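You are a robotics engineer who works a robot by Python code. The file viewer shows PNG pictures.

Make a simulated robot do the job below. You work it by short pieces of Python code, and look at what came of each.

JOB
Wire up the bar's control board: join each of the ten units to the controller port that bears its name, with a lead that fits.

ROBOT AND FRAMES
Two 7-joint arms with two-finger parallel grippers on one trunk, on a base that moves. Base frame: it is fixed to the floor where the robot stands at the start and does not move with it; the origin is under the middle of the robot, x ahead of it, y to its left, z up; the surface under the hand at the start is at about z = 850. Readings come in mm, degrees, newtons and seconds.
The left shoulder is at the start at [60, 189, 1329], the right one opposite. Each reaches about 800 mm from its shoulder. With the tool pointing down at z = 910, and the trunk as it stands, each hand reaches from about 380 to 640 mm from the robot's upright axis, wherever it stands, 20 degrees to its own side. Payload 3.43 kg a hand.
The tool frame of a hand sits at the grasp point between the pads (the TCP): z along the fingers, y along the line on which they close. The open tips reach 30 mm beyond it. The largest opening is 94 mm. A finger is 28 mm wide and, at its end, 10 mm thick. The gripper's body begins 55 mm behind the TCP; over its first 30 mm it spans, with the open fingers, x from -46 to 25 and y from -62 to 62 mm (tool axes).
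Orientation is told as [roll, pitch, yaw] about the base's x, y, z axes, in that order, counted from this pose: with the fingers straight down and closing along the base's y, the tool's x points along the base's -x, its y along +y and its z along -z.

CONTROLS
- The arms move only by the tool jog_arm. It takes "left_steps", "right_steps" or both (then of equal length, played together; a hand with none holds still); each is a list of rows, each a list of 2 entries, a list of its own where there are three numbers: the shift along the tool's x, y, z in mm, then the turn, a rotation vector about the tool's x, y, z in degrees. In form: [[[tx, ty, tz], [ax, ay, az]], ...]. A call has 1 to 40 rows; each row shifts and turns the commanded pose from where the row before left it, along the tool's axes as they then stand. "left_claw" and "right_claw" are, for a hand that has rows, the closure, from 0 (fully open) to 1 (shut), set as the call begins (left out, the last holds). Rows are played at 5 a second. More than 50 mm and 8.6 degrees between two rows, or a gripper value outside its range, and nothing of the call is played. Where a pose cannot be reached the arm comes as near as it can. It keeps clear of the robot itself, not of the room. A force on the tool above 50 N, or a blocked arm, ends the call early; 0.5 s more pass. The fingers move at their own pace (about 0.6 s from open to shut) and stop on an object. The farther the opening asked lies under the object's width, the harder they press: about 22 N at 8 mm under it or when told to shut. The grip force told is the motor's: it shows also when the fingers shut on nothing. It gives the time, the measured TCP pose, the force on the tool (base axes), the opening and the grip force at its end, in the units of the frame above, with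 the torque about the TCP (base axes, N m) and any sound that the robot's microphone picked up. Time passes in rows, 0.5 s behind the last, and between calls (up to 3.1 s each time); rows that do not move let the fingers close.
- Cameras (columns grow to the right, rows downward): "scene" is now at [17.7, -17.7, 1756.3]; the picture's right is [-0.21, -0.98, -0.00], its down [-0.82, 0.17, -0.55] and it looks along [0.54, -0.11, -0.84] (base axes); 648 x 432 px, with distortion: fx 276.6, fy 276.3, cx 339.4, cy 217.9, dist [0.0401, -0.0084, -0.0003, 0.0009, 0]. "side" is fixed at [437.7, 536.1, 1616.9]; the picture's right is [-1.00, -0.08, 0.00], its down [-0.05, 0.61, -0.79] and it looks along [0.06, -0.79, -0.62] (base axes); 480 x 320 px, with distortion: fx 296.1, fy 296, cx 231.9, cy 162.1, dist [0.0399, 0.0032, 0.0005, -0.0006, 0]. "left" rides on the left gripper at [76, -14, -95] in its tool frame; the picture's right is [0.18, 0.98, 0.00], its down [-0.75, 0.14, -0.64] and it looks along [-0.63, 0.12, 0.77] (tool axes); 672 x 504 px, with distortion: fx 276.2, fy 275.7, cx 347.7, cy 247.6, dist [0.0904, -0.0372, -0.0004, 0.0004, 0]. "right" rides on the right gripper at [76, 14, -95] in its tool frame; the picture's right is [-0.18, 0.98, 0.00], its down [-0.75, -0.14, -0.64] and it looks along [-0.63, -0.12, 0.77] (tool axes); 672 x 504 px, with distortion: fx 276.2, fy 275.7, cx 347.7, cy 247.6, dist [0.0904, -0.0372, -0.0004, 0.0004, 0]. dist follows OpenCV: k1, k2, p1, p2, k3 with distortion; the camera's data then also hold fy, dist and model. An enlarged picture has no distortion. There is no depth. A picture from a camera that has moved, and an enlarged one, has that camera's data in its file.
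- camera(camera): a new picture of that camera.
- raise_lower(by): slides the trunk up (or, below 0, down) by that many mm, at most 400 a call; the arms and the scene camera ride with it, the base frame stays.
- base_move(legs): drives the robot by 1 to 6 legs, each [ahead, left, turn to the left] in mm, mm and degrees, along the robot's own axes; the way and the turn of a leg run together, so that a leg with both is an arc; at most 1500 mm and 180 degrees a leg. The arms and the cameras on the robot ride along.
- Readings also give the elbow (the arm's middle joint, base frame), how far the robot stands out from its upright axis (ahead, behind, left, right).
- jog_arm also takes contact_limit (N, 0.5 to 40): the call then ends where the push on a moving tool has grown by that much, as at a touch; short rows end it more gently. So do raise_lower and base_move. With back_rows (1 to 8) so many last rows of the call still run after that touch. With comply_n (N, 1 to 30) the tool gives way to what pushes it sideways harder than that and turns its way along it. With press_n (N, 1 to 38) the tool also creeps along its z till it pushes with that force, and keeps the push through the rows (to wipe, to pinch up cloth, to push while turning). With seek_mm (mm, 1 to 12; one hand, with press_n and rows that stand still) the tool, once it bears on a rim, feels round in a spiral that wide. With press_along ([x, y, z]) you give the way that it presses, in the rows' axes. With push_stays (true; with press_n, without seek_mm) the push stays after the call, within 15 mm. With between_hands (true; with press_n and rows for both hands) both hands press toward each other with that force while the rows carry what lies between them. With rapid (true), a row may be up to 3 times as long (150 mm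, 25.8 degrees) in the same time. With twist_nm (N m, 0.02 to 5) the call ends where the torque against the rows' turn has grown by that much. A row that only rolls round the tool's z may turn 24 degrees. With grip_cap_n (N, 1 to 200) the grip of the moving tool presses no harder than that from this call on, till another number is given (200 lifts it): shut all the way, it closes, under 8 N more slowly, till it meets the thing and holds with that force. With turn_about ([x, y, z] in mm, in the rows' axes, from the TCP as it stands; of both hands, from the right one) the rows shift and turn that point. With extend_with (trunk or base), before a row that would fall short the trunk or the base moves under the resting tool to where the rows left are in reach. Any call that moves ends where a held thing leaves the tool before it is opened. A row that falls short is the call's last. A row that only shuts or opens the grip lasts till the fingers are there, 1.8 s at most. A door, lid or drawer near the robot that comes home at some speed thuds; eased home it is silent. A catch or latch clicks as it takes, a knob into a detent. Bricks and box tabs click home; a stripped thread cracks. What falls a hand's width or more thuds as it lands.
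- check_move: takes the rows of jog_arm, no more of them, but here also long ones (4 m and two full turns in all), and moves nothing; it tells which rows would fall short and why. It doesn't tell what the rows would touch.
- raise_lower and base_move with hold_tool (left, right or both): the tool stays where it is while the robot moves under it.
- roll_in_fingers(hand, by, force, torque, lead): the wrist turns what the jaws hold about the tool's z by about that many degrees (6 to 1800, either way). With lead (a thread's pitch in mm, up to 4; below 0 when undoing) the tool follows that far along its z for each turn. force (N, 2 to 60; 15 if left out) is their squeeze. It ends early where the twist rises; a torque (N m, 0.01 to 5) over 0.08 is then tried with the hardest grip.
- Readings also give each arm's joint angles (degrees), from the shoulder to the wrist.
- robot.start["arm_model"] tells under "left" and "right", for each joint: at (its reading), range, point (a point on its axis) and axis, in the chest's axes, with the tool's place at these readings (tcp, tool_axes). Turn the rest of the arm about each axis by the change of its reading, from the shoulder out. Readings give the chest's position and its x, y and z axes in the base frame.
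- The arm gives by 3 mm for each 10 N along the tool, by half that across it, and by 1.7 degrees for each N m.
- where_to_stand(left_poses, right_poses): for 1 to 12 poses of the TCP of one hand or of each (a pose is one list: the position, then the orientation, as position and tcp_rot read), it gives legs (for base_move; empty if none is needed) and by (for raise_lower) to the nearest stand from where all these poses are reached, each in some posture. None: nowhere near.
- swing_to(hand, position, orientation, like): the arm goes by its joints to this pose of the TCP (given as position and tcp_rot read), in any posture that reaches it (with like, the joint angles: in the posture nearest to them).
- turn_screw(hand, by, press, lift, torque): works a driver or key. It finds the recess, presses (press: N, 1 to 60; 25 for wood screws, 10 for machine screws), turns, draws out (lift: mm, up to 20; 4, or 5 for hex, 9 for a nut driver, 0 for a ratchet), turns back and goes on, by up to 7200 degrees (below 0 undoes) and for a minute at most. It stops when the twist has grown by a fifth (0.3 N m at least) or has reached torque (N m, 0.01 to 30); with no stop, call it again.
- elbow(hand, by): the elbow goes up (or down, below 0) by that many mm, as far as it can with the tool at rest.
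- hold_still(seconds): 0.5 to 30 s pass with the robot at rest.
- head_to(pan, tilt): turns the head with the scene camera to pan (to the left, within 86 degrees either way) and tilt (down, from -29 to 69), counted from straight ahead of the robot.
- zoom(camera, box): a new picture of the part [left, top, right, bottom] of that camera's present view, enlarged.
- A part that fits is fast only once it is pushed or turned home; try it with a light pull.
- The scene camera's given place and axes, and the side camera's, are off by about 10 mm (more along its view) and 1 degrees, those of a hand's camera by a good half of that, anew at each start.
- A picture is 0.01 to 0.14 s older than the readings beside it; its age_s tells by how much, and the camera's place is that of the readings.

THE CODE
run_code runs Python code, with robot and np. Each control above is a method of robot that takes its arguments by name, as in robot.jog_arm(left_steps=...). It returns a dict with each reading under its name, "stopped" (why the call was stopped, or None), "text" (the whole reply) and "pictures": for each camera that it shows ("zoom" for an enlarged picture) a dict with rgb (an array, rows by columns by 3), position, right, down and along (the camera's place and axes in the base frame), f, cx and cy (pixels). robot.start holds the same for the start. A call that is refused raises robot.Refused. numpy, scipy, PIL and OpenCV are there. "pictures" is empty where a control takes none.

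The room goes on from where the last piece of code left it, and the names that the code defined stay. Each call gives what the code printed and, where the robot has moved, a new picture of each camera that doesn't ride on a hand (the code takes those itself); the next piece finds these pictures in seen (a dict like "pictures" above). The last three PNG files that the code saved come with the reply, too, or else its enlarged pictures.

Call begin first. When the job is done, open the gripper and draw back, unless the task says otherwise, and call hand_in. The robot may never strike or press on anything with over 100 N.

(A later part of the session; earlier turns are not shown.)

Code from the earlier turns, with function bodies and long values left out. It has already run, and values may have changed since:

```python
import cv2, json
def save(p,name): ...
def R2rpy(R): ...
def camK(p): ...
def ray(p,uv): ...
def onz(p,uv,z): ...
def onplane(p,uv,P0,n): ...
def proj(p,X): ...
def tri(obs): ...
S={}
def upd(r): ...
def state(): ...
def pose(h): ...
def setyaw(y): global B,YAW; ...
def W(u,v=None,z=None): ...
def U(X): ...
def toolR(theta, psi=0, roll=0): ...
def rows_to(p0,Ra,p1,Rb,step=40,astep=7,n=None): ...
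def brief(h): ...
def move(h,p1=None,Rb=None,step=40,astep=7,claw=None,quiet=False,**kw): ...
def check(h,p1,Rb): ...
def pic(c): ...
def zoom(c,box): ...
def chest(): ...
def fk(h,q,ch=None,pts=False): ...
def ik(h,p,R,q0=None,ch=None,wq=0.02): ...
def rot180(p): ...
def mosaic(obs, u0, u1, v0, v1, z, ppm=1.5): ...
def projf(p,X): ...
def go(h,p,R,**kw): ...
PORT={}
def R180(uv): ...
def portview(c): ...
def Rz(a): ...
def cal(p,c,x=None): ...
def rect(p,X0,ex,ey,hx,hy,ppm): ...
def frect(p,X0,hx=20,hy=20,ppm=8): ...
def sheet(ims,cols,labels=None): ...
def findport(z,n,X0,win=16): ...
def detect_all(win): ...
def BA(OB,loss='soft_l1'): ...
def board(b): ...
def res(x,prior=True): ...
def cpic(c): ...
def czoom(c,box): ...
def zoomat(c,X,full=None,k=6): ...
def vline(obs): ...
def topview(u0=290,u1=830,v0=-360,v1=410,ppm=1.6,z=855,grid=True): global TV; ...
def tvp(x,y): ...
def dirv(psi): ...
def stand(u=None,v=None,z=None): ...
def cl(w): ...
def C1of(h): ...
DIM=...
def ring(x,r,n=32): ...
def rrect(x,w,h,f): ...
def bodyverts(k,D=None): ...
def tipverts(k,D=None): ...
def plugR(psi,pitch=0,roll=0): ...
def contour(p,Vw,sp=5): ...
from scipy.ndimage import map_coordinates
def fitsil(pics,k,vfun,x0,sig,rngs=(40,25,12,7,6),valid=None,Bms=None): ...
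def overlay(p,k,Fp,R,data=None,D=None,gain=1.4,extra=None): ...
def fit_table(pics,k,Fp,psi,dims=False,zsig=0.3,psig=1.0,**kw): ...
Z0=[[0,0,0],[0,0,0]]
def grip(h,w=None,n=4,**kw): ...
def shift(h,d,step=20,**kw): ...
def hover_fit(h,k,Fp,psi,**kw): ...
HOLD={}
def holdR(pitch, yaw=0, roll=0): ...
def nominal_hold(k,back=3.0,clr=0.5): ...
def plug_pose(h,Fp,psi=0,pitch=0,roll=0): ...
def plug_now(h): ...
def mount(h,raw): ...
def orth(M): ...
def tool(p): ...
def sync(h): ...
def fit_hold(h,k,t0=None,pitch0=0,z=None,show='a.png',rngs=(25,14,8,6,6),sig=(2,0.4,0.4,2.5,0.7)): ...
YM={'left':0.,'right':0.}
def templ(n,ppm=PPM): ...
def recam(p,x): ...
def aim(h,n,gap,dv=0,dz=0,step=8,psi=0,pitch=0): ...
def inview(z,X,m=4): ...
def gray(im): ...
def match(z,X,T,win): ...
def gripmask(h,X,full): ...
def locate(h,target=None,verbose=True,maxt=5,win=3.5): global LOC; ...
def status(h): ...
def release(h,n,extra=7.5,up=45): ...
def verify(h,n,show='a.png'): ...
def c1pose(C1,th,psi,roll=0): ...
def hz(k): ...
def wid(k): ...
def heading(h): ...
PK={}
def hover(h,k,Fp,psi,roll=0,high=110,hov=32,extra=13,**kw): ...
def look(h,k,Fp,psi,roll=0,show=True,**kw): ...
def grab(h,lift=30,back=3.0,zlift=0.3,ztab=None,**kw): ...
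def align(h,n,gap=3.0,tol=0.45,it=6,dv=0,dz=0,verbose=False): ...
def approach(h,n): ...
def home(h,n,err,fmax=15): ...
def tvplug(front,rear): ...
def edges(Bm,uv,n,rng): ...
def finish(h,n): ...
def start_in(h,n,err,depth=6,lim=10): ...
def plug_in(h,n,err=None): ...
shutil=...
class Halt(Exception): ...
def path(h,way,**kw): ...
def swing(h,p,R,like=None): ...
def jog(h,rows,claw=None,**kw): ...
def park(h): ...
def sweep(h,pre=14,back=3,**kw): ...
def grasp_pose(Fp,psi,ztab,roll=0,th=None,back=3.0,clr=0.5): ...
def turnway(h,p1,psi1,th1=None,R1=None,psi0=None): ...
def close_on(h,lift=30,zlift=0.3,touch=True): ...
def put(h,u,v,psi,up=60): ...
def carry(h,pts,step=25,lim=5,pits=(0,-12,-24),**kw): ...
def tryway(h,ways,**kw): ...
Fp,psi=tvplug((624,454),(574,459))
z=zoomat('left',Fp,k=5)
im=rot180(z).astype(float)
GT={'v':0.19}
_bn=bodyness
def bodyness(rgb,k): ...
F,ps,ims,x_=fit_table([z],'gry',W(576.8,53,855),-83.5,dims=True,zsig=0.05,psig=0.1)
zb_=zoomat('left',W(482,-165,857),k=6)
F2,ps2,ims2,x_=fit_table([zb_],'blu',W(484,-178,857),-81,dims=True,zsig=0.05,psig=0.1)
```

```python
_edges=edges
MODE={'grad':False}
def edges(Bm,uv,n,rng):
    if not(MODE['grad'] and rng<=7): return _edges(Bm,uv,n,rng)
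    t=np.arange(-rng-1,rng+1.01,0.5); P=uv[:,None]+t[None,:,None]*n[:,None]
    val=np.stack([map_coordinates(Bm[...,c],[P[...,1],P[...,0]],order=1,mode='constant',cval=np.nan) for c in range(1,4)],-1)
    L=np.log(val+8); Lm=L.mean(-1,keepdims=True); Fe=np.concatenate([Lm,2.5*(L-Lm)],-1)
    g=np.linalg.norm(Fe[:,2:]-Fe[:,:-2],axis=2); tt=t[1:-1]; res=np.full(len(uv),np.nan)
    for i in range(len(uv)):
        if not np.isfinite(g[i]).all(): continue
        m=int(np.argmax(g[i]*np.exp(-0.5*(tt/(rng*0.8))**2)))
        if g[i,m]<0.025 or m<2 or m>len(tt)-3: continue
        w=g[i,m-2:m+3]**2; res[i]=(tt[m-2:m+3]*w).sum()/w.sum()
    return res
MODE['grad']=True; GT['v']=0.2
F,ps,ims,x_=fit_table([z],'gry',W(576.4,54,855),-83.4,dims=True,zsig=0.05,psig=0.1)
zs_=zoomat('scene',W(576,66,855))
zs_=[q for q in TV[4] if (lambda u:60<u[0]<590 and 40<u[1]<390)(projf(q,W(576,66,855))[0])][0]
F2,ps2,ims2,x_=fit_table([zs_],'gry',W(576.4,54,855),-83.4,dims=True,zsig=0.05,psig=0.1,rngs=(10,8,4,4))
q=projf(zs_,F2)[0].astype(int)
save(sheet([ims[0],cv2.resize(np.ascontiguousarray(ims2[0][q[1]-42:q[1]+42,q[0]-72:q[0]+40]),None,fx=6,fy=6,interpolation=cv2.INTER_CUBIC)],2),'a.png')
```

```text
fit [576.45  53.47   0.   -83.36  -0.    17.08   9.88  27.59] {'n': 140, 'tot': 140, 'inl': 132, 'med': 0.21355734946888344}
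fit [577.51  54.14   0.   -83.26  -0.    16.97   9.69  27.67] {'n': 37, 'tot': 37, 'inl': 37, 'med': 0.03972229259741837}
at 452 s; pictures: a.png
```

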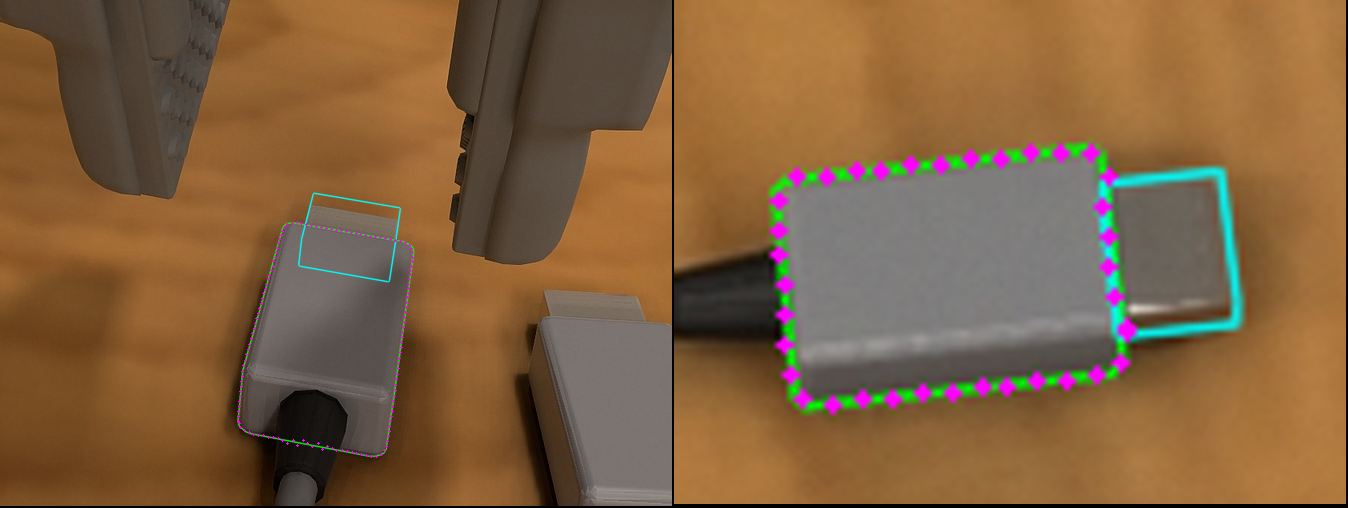

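```python
DIM['gry'].update(w=17.05,h=9.9,L=27.7,Lt=9.0); DIM['blu'].update(w=16.7,h=12.4,L=27.7,Lt=11.5)
grip('left',25,n=2)
look('left','gry',W(576.4,53.6,855),-83.4,show=False)
grab('left',back=2.5)
```

```text
fit [575.02  53.3   -0.4  -83.44  -0.88] {'n': 112, 'tot': 113, 'inl': 106, 'med': 0.25844823659846683}
fit [575.4   53.19  -0.09 -83.35  -0.36] {'n': 113, 'tot': 113, 'inl': 106, 'med': 0.17738284325654372}
  >> stopped in row 8 (left hand): touch
touch True [569.74  80.24 849.38]
hold vs nominal (axial,lat,up) [ 1.3   0.14 -0.2 ] pitch,yaw,roll [-0.11 -0.68 -0.28] {'n': 169, 'tot': 169, 'inl': 155, 'med': 0.17548075192496065}
grip 16.1 22.1 [0.41 1.13 0.1 ]
hold vs nominal (axial,lat,up) [ 2.   -0.58 -0.12] pitch,yaw,roll [-0.06 -0.18 -0.  ] {'n': 108, 'tot': 168, 'inl': 83, 'med': 0.33362048145756884}
at 461 s; pictures: scene, side, a.png
```

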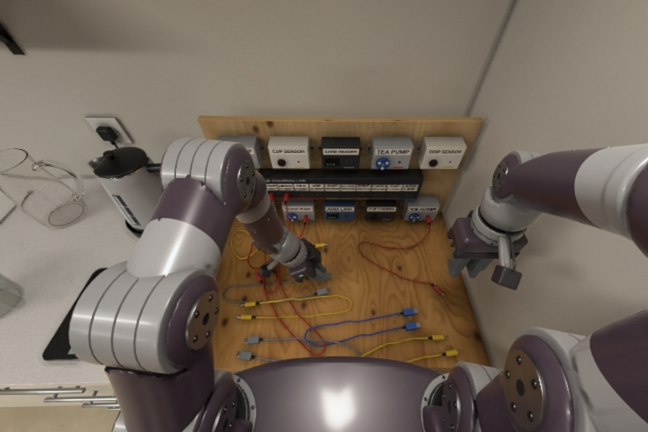

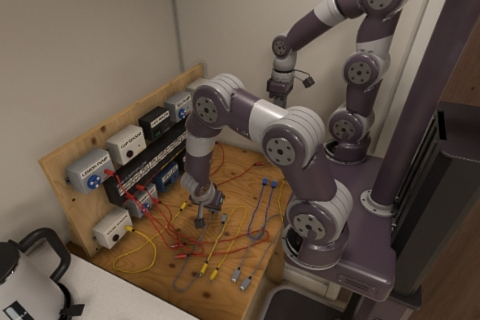

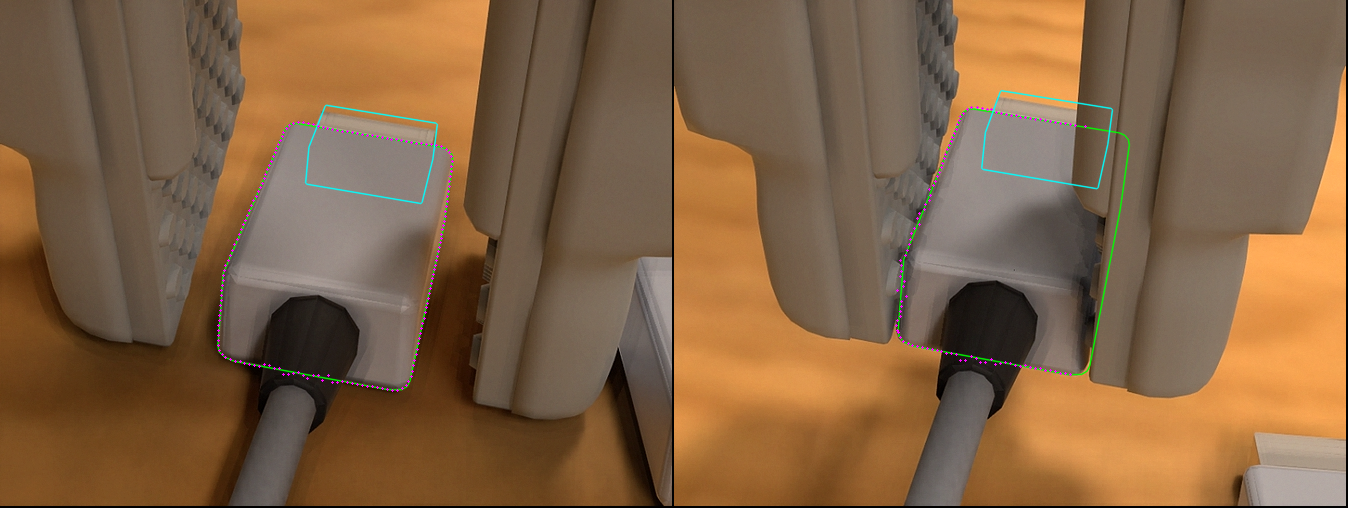

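```python
carry('left',[(590,-30,890,-75),(650,-100,905,-40),(725,-134,900,0)])
status('left'); save(rot180(cpic('left')),'b.png'); save(czoom('side',[110,150,310,300]),'a.png')
print(check('left',*plug_pose('left',PORT['uCAM']+W(6,0,0)))['text'])
```

```text
left uvz=[ 693.1  -134.27  930.2 ] rpy=[  0.4 -27.3 -21.9] F=[1.36 0.11 0.1 ] w=16.1 g=21.6 q=[ -44.   53.   23.   60.  140.  -30. -104.] stop=None
   F [1.36 0.11 0.1 ] T [ 0.01  0.02 -0.01] w 16.1 stop False
every row is in reach
at 474 s; pictures: scene, side, b.png, a.png
```

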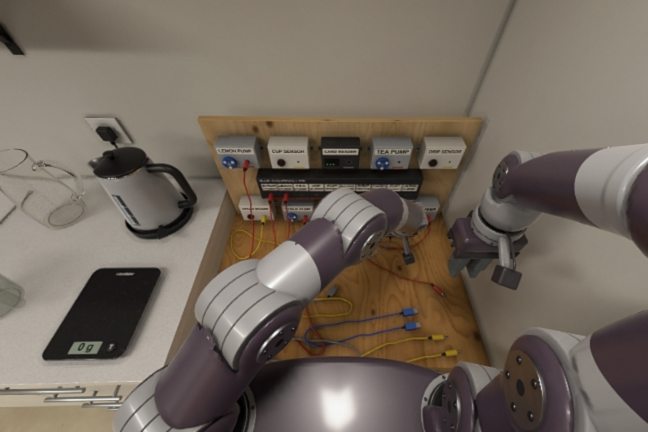

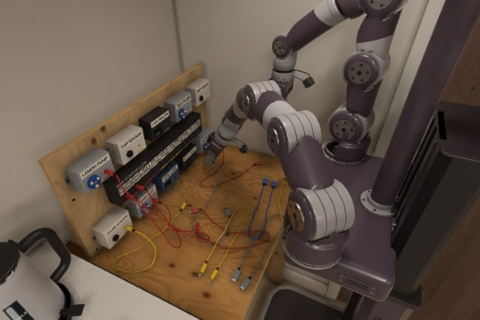

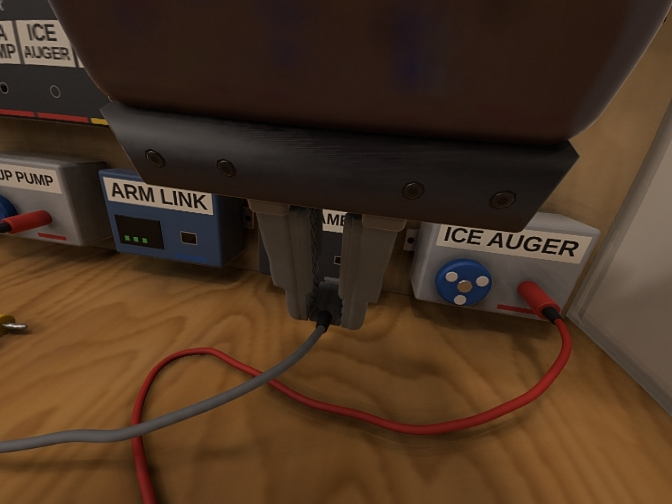

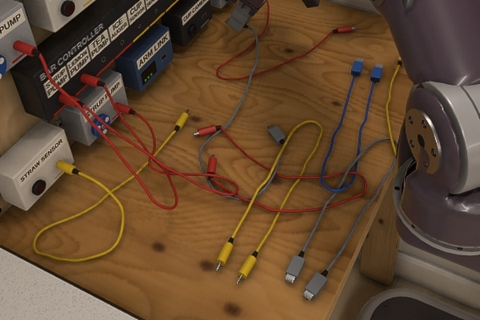

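```python
plug_in('left','uCAM')
```

```text
left uvz=[ 723.22 -133.65  926.4 ] rpy=[  0.  -27.2 -21.6] F=[-0.52 -0.32 -1.1 ] w=16.1 g=22.2 q=[ -42.   59.   18.   55.  145.  -32. -111.] stop=None
loc 71/74/85 rms 0.08 corr [-0.07 -0.07  0.03] [-0.87  0.07 -0.79] sd [0.04 0.03 0.02] | tip-port [-18.19   0.02  -1.04] ypr [-0.02  0.23 -0.04]
aligned 2 n 74 sd [0.04 0.03 0.02] [-2.05  0.4   0.09] [-0.   -0.3   0.04]
start [ 4.4  -0.04 -0.53] F [-5.61 -0.52 -3.3 ] stopped False n 72
  push [ 6.09  0.1  -0.58] F [-8.04  0.99  0.2 ] ang [ 0.06 -0.82  0.16] snap False
  push [ 6.48  0.27 -0.54] F [-10.45  -0.51  -1.7 ] ang [-0.01 -1.06  0.12] snap False
  >> heard: snap
  push [ 9.37  0.36 -0.7 ] F [-9.81 -0.79 -2.3 ] ang [-0.06 -1.01  0.06] snap True
  push [10.68  0.45 -0.71] F [-9.19 -0.98 -2.3 ] ang [-0.06 -1.02  0.07] snap True
   F [-8.    0.36 -0.2 ] T [0.04 0.27 0.01] w 16.1 stop False
   F [-0.69  0.91 -0.3 ] T [-0.01 -0.02  0.02] w 23.6 stop False
seat uCAM [ 0.36  0.32 -0.04 -0.43 -1.86] {'n': 126, 'tot': 132, 'inl': 120, 'med': 0.1448557147054668}
at 493 s; pictures: scene, side, a.png
```

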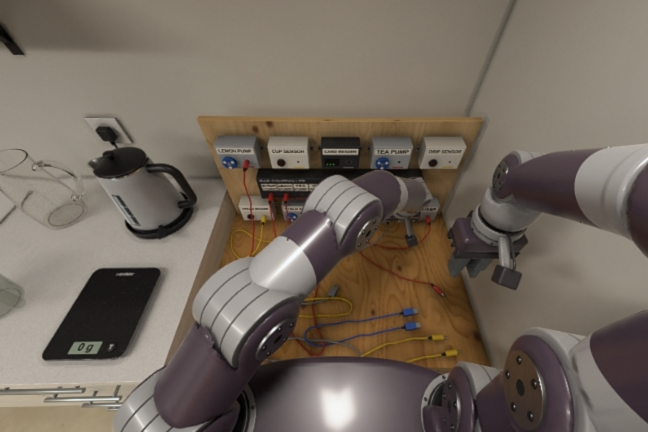

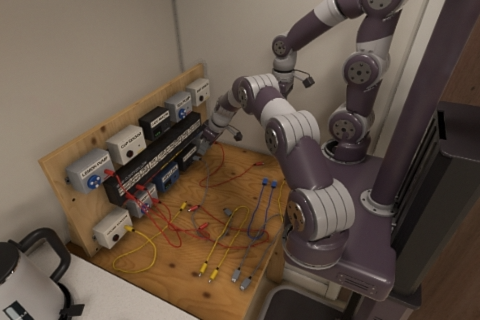

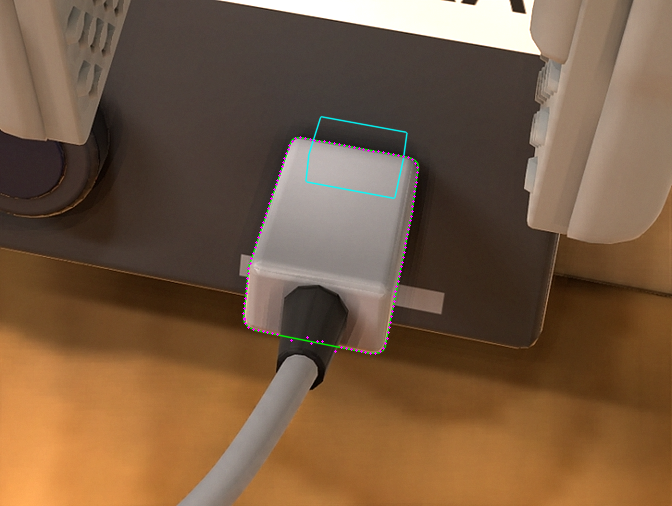

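```python
def home(h,n,err,fmax=15):
    Lt=DIM[HOLD[h]['k']]['Lt']; snap=False
    for i in range(10):
        d=float(np.clip((Lt-err[0])*0.7,1.5,4)); F=U(S[h+'_force'])
        r=shift(h,W(d,np.clip(F[1]*0.08,-.4,.4),np.clip(F[2]*0.1,-.4,.4)),step=1,contact_limit=12); F=U(S[h+'_force']); snap|=('snap' in r['text'] or 'click' in r['text'])
        e0=err; err=locate(h,n,verbose=False,maxt=3); print('  push',err,'F',F,'snap',snap)
        if snap and ((F[0]<-11 and err[0]-e0[0]<0.4) or F[0]<-14.5 or err[0]>Lt+3): break
        if F[0]<-fmax-5 or S['stopped']: break
    return snap,err
park('left')
M=topview(380,830,-300,400,1.8); save(M,'b.png')
```

```text
left uvz=[ 589.46  103.99 1092.1 ] rpy=[ -0.5 -26.9 -21.6] F=[-0.3   0.74 -0.4 ] w=36.9 g=0.0 q=[ -23.   -1.   24.  120.  139.  -15. -119.] stop=None
left uvz=[ 487.3   318.07 1152.8 ] rpy=[  0.1  -0.1 -21.6] F=[0.56 0.76 0.4 ] w=36.9 g=0.1 q=[ 22.  -2.   4. 126.   0.  53. -22.] stop=None
at 498 s; pictures: scene, side, b.png
```

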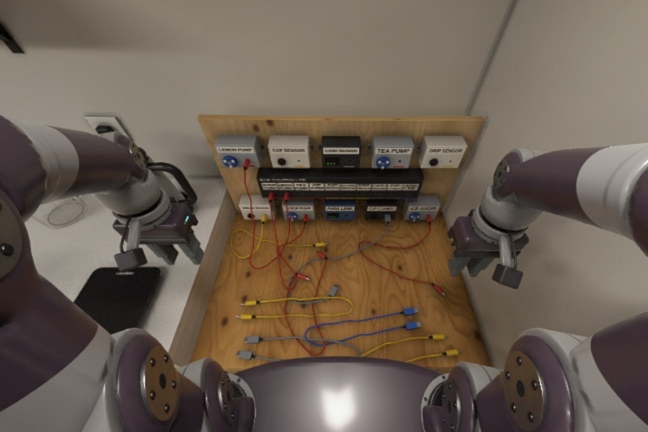

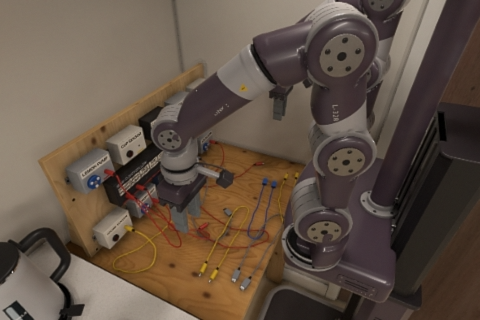

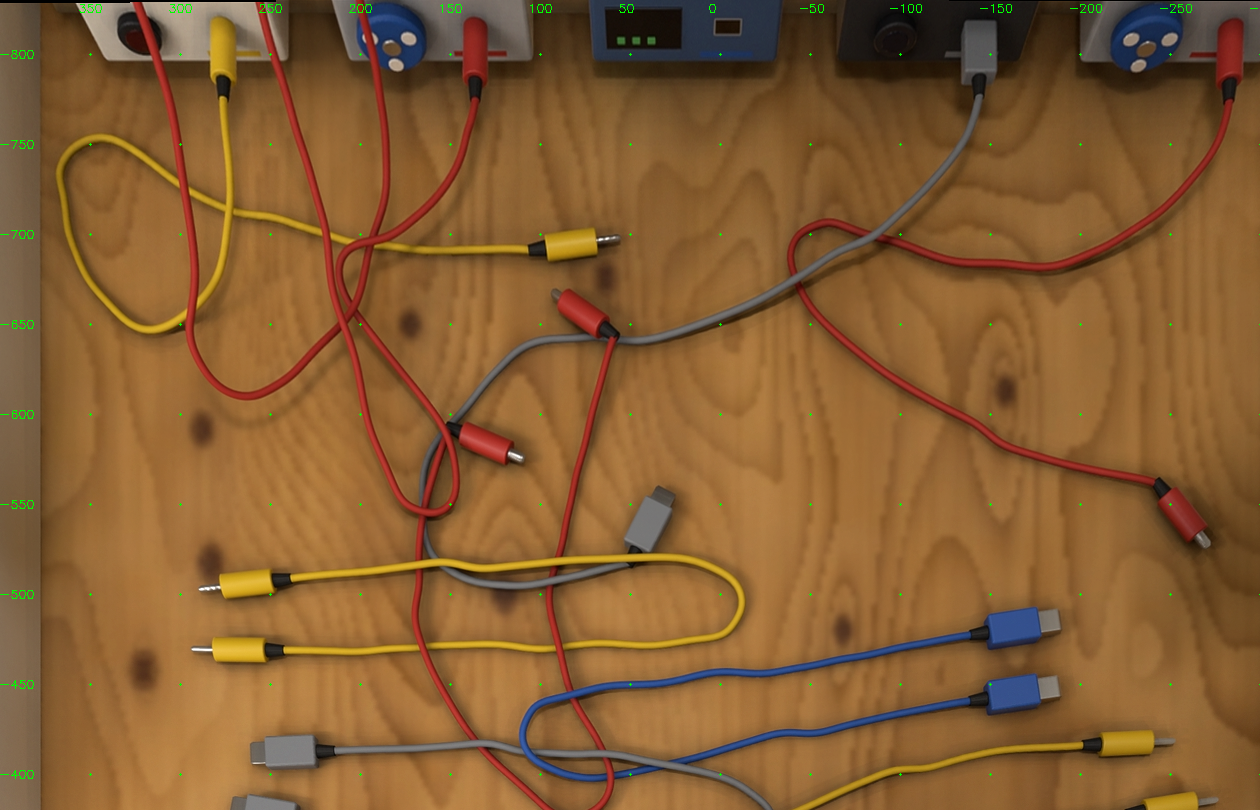

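```python
Fp,psi=tvplug((659,501),(638,547)); print(U(Fp),psi)
hover('left','gry',Fp,psi,extra=9,psig=3,zsig=1)
```

```text
[551.67  33.89 855.  ] -24.537728476577623
left uvz=[526.14  44.14 911.7 ] rpy=[ -0.2 -26.9 -46.3] F=[-0.26 -0.43  0.  ] w=25.9 g=0.0 q=[-33.  13.  54. 110.   9. -24.  -1.] stop=None
fit [550.31  33.81   0.17 -27.31  -0.53] {'n': 114, 'tot': 117, 'inl': 100, 'med': 0.20890198818065953}
at 502 s; pictures: scene, side, a.png
```

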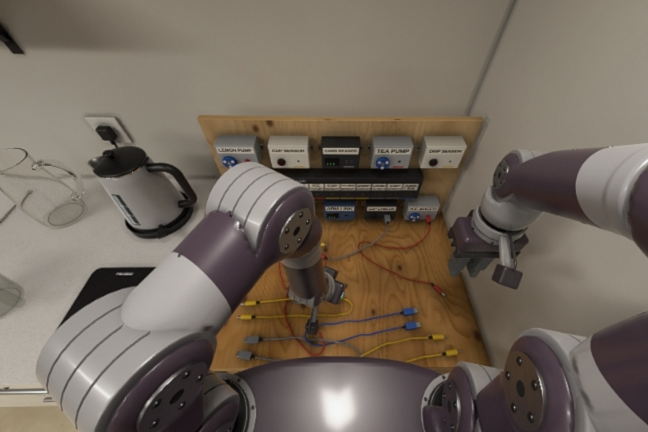

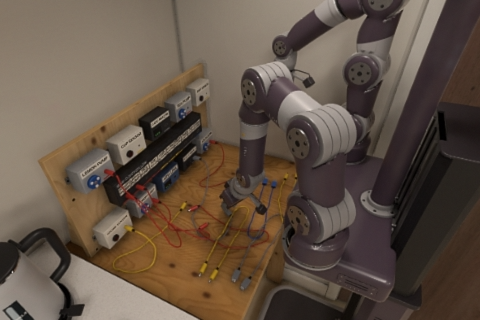

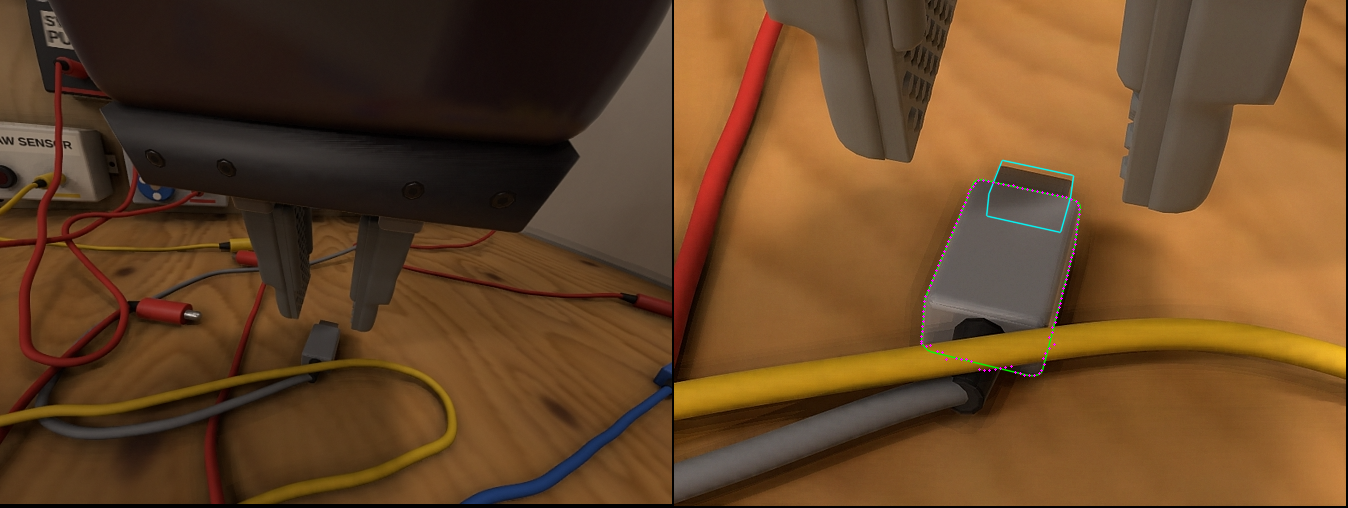

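```python
sweep('left',pre=13,back=2.5,psig=2,zsig=0.5)
P=PK['left']; print('C1 behind front face by',(U(P['F'])-C1of('left'))@U(dirv(P['psi'])),C1of('left'))
```

```text
>> stopped in row 8 (left hand): touch
touch [535.73  39.25 850.12]
fit [551.97  31.87  -0.21 -21.74  -2.62] {'n': 79, 'tot': 109, 'inl': 55, 'med': 0.6517432658471306}
C1 behind front face by 31.776274475348156 [523.32  45.8  850.44]
at 510 s; pictures: scene, side, a.png
```

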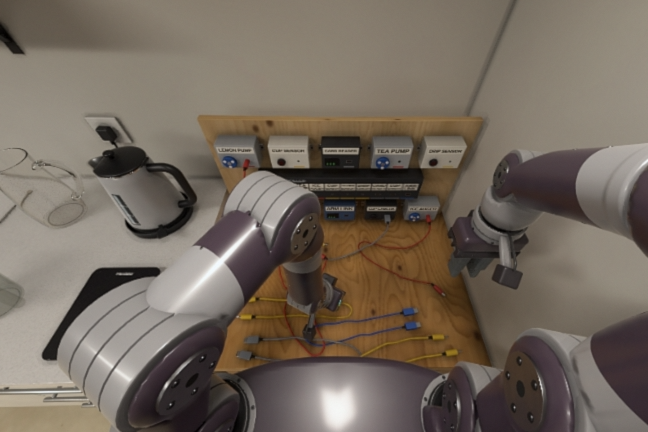

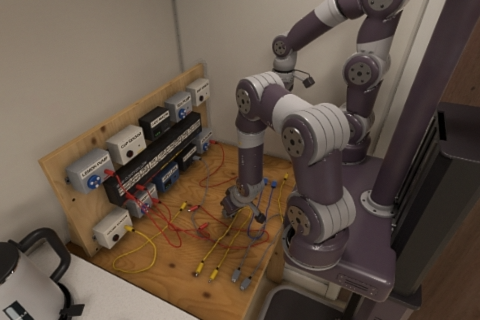

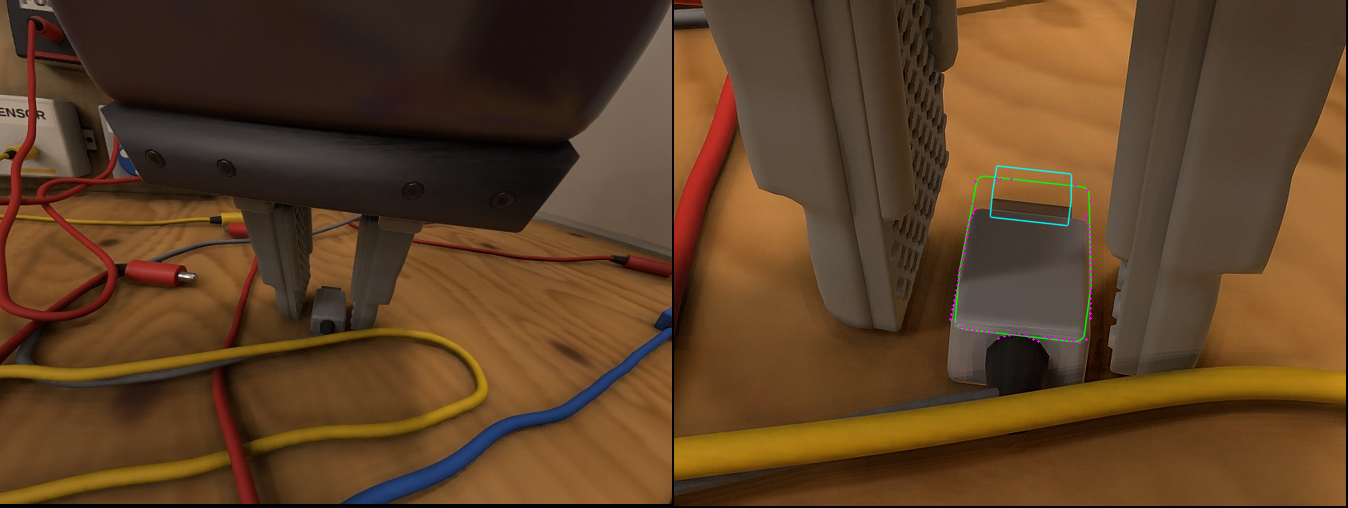

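```python
P=PK['left']; F,ps=look('left','gry',P['F']-dirv(P['psi'])*10,-22,psig=0.5,zsig=0.5,rngs=(20,12,7,6))
P=PK['left']; print('C1 behind front face by',(U(P['F'])-C1of('left'))@U(dirv(P['psi'])),C1of('left'))
```

```text
fit [540.21  36.55   0.11 -21.68   0.12] {'n': 96, 'tot': 122, 'inl': 65, 'med': 0.6230885391973403}
C1 behind front face by 19.1106297364617 [523.32  45.8  850.44]
at 510 s; pictures: a.png
```

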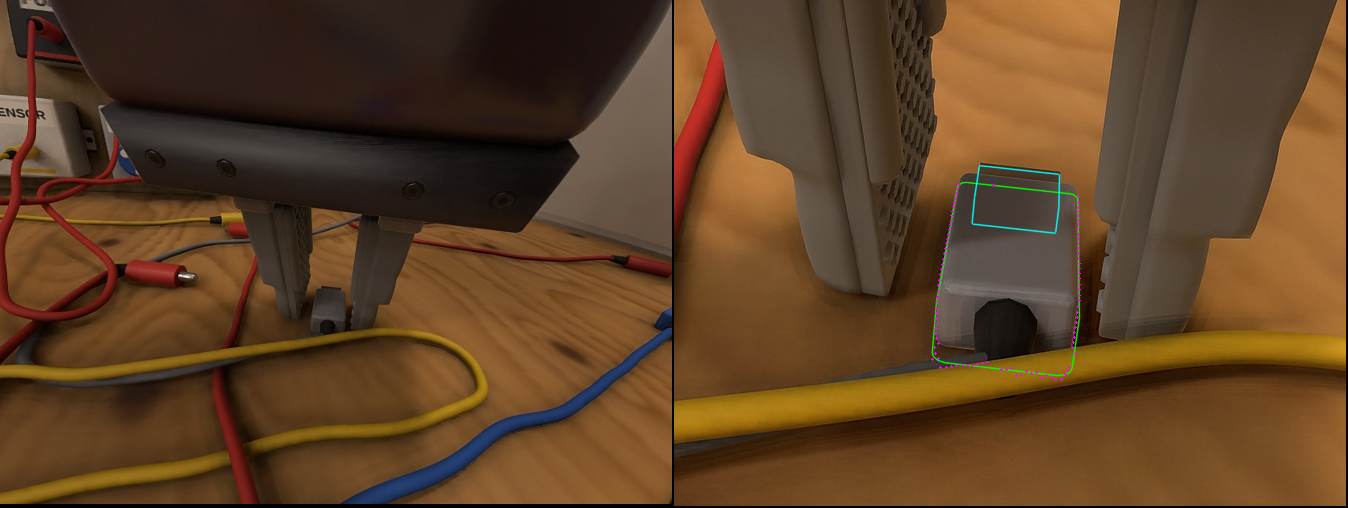

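```python
_ft=fit_table
import io,contextlib
def fit_table(pics,k,Fp,psi,multi=True,**kw):
    if 'r' in DIM[k] or not multi or kw.get('dims'):
        MODE['grad']='r' not in DIM[k]; return _ft(pics,k,Fp,psi,**kw)
    MODE['grad']=True; best=None
    for off,rn in [(0,(40,25,12,7,6))]+[(o,(7,7,7,6)) for o in np.arange(-6,6.1,2)]:
        F0,ps0=(Fp,psi) if best is None else (F1+dirv(ps1)*off,ps1)
        s=io.StringIO(); kw2=dict(kw); kw2['rngs']=rn
        with contextlib.redirect_stdout(s): r=_ft(pics,k,F0,ps0,**kw2)
        if best is None: F1,ps1=r[0],r[1]
        inl=int(s.getvalue().split("'inl': ")[1].split(',')[0])
        if best is None or inl>best[0]: best=(inl,r,s.getvalue())
    print(best[2].strip()); return best[1]
P=PK['left']; F,ps=look('left','gry',P['F']+dirv(P['psi'])*3,-22,psig=0.5,zsig=0.3); shutil.copy('a.png','b.png')
P=PK['left']; print('C1 behind front face by',(U(P['F'])-C1of('left'))@U(dirv(P['psi'])),C1of('left'))
grip('left',n=4); print(S['left_width'])
shift('left',[0,0,2.5]); shift('left',dirv(-35)*45,step=8,contact_limit=5)
shift('left',[0,0,-6],step=1,contact_limit=3); grip('left',26,n=3); shift('left',[0,0,28],step=10)
look('left','gry',P['F']+dirv(-35)*45,-26)
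```

```text
fit [542.73  35.51   0.14 -21.83  -0.2 ] {'n': 112, 'tot': 119, 'inl': 99, 'med': 0.23821021833062017}
C1 behind front face by 21.845423379249347 [523.32  45.8  850.44]
16.1
  >> stopped in row 6 (left hand): touch
fit [571.7   12.8    0.2  -13.64  -0.65] {'n': 125, 'tot': 129, 'inl': 121, 'med': 0.18136170158915596}
at 518 s; pictures: scene, side, b.png, a.png
```

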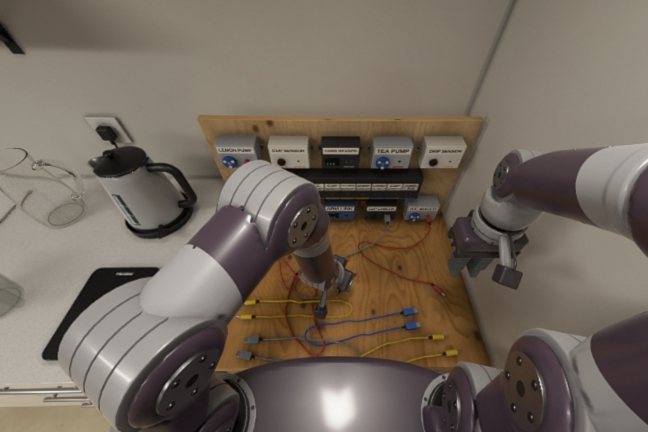

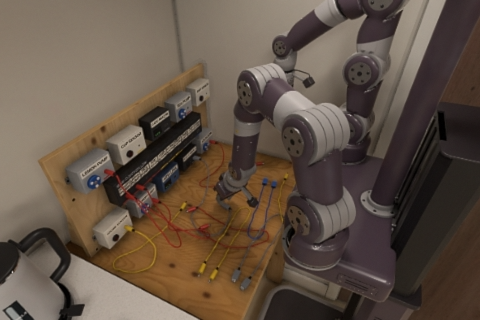

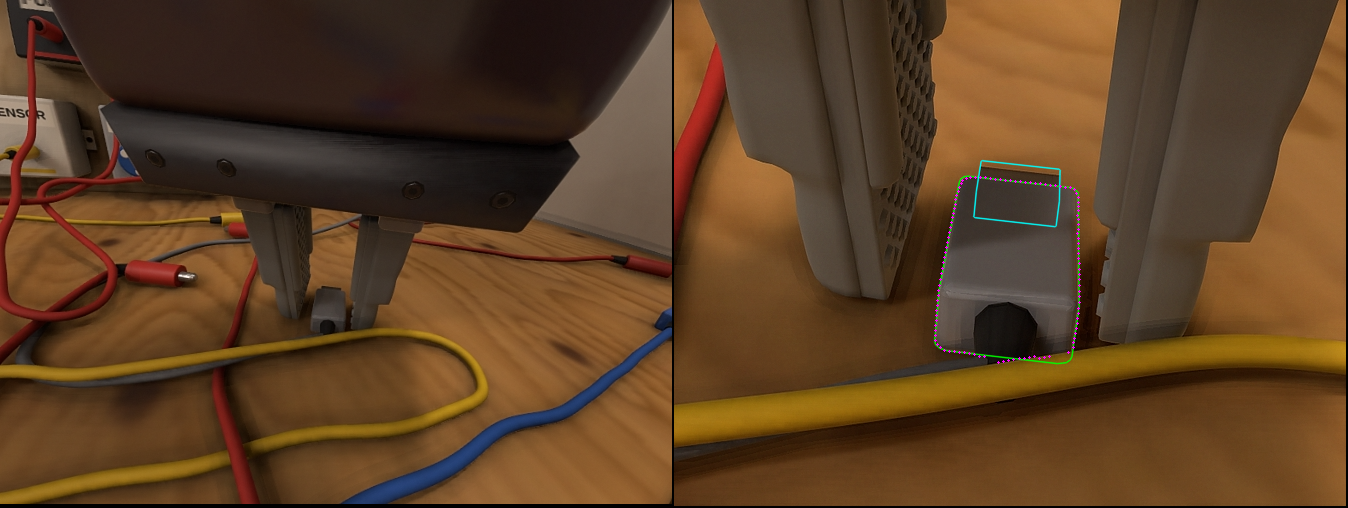

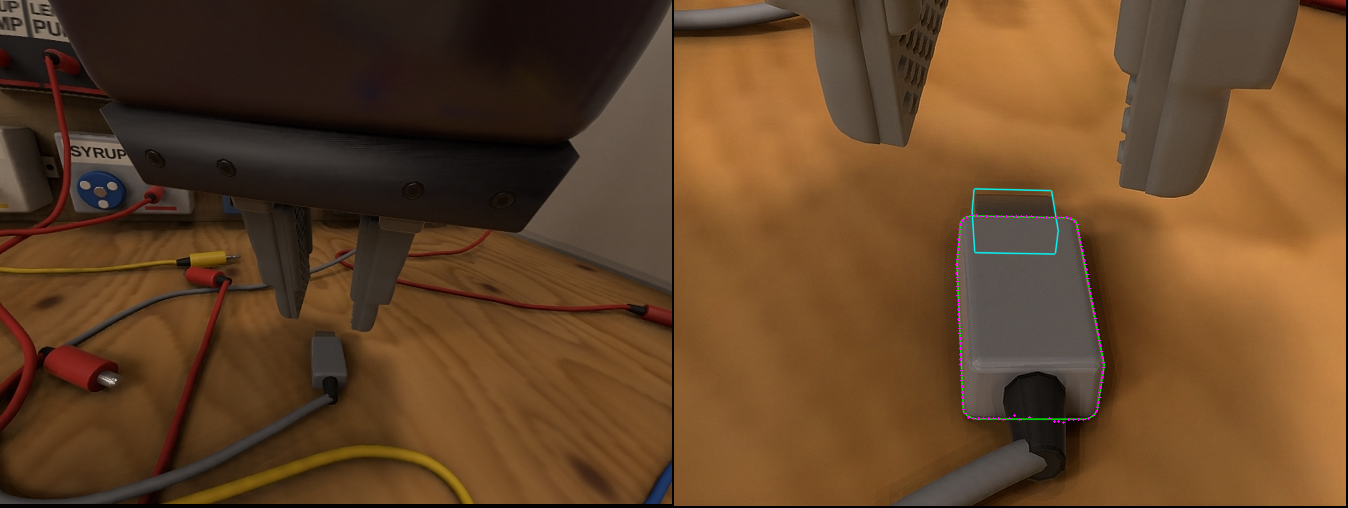

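```python
_fh=fit_hold
def fit_hold(h,k,t0=None,pitch0=0,z=None,show='a.png',rngs=(25,14,8,6,6),sig=(2,0.4,0.4,2.5,0.7)):
    MODE['grad']='r' not in DIM[k]
    if 'r' in DIM[k]: return _fh(h,k,t0,pitch0,z,show,rngs,sig)
    best=None; y0=YM[h]; tt=nominal_hold(k) if t0 is None else t0; lat=[tt[1]-1.2,tt[1],tt[1]+1.2] if sig[1]>1 else [y0-0.4]
    for ax,yy,rn in [(0,y0,rngs)]+[(a,y,(7,7,7,6)) for a in(-2,0,2) for y in lat]:
        s=io.StringIO(); YM[h]=yy
        with contextlib.redirect_stdout(s): im=_fh(h,k,tt+holdR(0)@[ax,0,0],pitch0,z,None,rn,sig)
        YM[h]=y0; z=HOLD[h]['z']; inl=int(s.getvalue().split("'inl': ")[1].split(',')[0])
        if best is None or inl>best[0]: best=(inl,dict(HOLD[h]),s.getvalue(),im)
    HOLD[h]=best[1]; print(best[2].strip())
    if show: save(best[3],show)
    return best[3]
if grab('left',back=2.5):
    carry('left',[(610,-40,920,-15),(660,-110,975,-10),(720,-138,998,0)])
    status('left'); save(czoom('side',[110,130,310,280]),'b.png')
```

```text
fit [572.08  11.89  -0.13 -13.62  -0.66] {'n': 114, 'tot': 115, 'inl': 109, 'med': 0.15009820191112622}
left uvz=[544.86  21.79 889.  ] rpy=[ -0.2 -26.9 -34.8] F=[ 0.5   0.09 -0.7 ] w=26.0 g=0.1 q=[-38.  23.  50. 103.  29. -23.  -4.] stop=None err 3.4mm 0.5deg
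  >> stopped in row 6 (left hand): touch
touch True [545.18  15.38 850.3 ]
hold vs nominal (axial,lat,up) [-2.92  3.55  0.16] pitch,yaw,roll [-0.16  0.53  0.04] {'n': 173, 'tot': 174, 'inl': 153, 'med': 0.27912946320591303}
grip 15.9 22.3 [ 0.17 -0.69 -1.5 ]
hold vs nominal (axial,lat,up) [-3.48 -0.36 -0.04] pitch,yaw,roll [ 0.2  -0.11  0.  ] {'n': 79, 'tot': 176, 'inl': 71, 'med': 0.26639033849117555}
left uvz=[ 698.26 -136.94 1026.6 ] rpy=[  0.2 -26.5 -22. ] F=[-0.59  0.95  0.  ] w=15.9 g=22.2 q=[ -44.   60.  -15.   83.  149.  -37. -114.] stop=None
   F [-0.59  0.95  0.  ] T [0.02 0.01 0.03] w 15.9 stop False
at 537 s; pictures: scene, side, a.png, b.png
```

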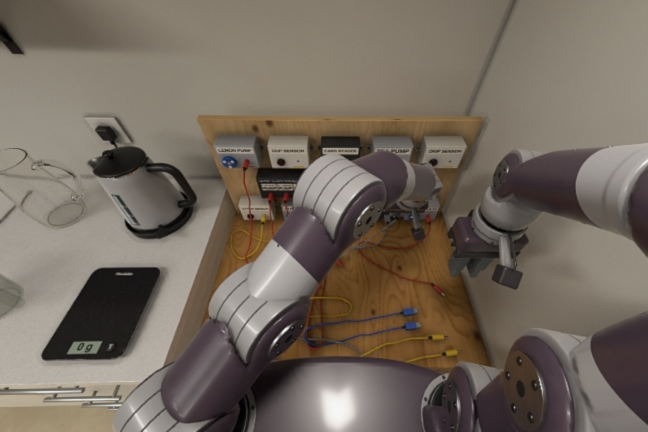

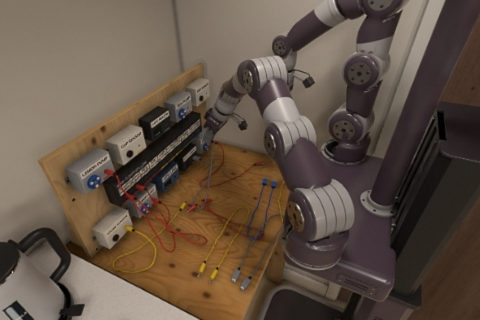

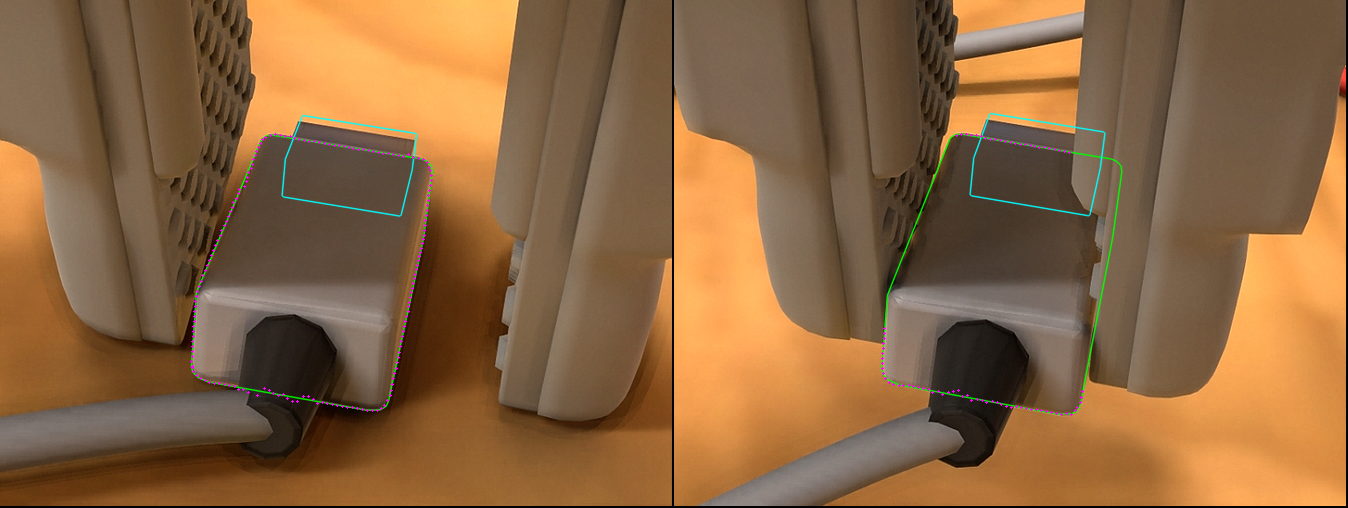

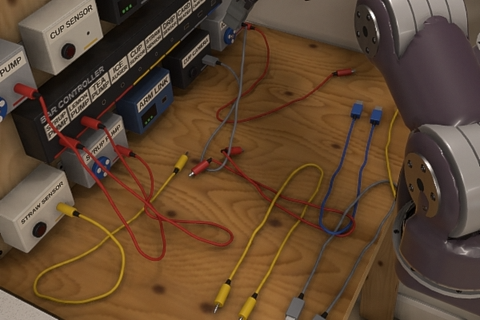

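```python
def margin(h):
    H=HOLD[h]; return float((H['t']-np.array([-14,0,30.]))@H['R'][:,0])
def regrip(h,n,back=4):
    F=U(S[h+'_force']); shift(h,W(min(0,F[0])*0.3,0,0),step=1); locate(h,n,verbose=False,maxt=3); Fp,Rp=plug_now(h); w=S[h+'_width']
    grip(h,w+6,n=3); shift(h,W(-back,0,0),step=2); jog(h,[Z0]); e=locate(h,n,verbose=False,maxt=3)
    if np.hypot(e[1],e[2])>0.8: shift(h,W(0,-e[1],-e[2]))
    grip(h,n=4); locate(h,n,verbose=False,maxt=3); p,R=pose(h); HOLD[h]['t']=R.T@(Fp-p); HOLD[h]['R']=R.T@Rp
    err=locate(h,n,verbose=False,maxt=3); print('regrip margin',margin(h),'w',S[h+'_width'],'F',U(S[h+'_force']),err); return err
def plug_in(h,n,err=None):
    if err is None: err=approach(h,n)
    if err is None: return False
    err=start_in(h,n,err)
    if err[0]<2.2:
        print('NOT IN'); save(rot180(zoomat(h,plug_now(h)[0],k=4)),'a.png'); return False
    if margin(h)<1.0:
        Lt=DIM[HOLD[h]['k']]['Lt']; tgt=min(Lt-2,Lt+margin(h)-1.5)
        if tgt-err[0]>1: shift(h,W(tgt-err[0]+1,0,0),step=1,contact_limit=12); err=locate(h,n,verbose=False,maxt=3); print('deeper',err,U(S[h+'_force']))
        err=regrip(h,n,3.5-margin(h))
    snap,err=home(h,n,err)
    if not snap: print('NO SNAP'); save(rot180(zoomat(h,plug_now(h)[0],k=4)),'a.png'); return False
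    finish(h,n); return True
print(margin('left'))
plug_in('left','cCAM')
```

```text
-0.5062542562605469
left uvz=[ 726.8  -138.04 1025.3 ] rpy=[ -0.3 -26.8 -21.3] F=[-0.41  0.48 -0.4 ] w=15.9 g=22.4 q=[ -41.   64.  -16.   75.  152.  -40. -119.] stop=None
loc 197/199/242 rms 0.06 corr [-0.06 -0.05  0.01] [-1.   -0.72  0.01] sd [0.03 0.02 0.02] | tip-port [-19.04   0.09  -0.36] ypr [ 0.19  0.11 -0.24]
aligned 2 n 180 sd [0.02 0.02 0.02] [-3.46 -0.06  0.37] [ 0.19  0.13 -0.24]
start [ 3.85  0.66 -0.86] F [-3.6   0.93 -1.6 ] stopped False n 170
deeper [ 5.67  0.12 -0.87] [-7.95 -0.05 -1.2 ]
regrip margin 2.1715998784691717 w 16.0 F [ 0.52 -1.3   0.5 ] [ 5.72  0.11 -0.86]
  push [ 5.72  0.12 -0.87] F [-2.43  1.51  1.1 ] snap False
  push [ 6.07  0.17 -0.88] F [-10.23   0.54   0.8 ] snap False
  push [ 6.66  0.23 -0.87] F [-12.42  -0.44   0.4 ] snap False
  >> heard: snap
  push [10.46  0.49 -0.88] F [-9.16 -1.61  0.1 ] snap True
  push [10.68  0.48 -0.88] F [-10.16  -0.18  -1.9 ] snap True
  push [10.69  0.48 -0.9 ] F [-11.51   0.25   0.9 ] snap True
   F [-9.12  0.99  0.  ] T [-0.01  0.26  0.06] w 16.0 stop False
   F [ 1.54 -0.35  1.1 ] T [ 0.01 -0.01 -0.01] w 23.1 stop False
seat cCAM [ 0.31  0.12 -0.04  0.01 -0.7 ] {'n': 132, 'tot': 137, 'inl': 127, 'med': 0.14235880745200635}
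at 563 s; pictures: scene, side, a.png
```

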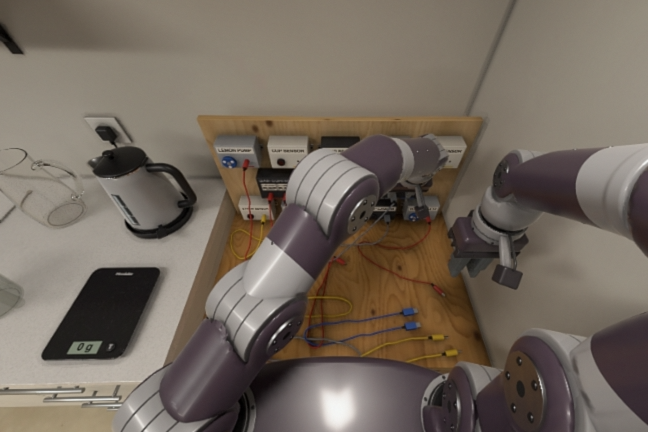

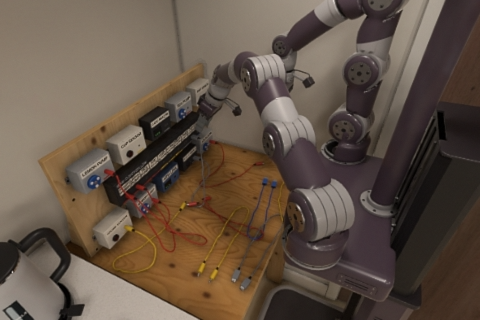

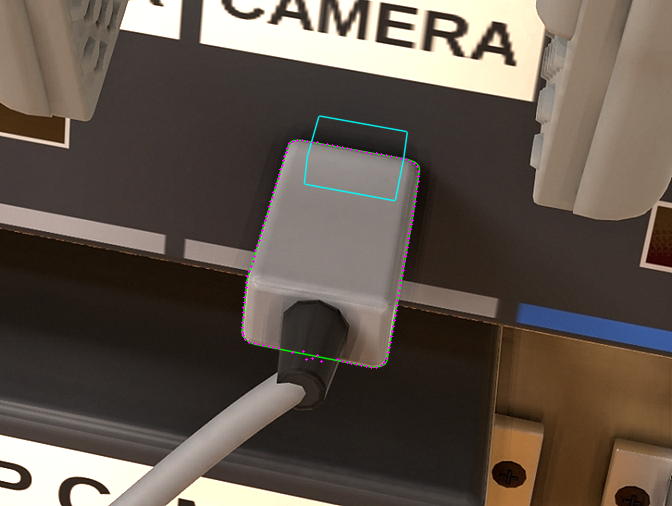

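```python
park('left')
M=topview(380,830,-300,400,1.8); save(M,'b.png')
```

```text
left uvz=[ 589.24   98.09 1089.  ] rpy=[ -0.3 -26.7 -21.8] F=[ 1.04 -0.98  0.  ] w=37.1 g=0.1 q=[ -24.   15.   -4.  135.  129.  -14. -108.] stop=None
left uvz=[ 487.2   318.03 1148.7 ] rpy=[ -0.2   0.2 -21.7] F=[ 1.23  0.7  -0.9 ] w=37.1 g=0.0 q=[ 22.   7. -13. 134.   0.  52. -22.] stop=None
at 569 s; pictures: scene, side, b.png
```

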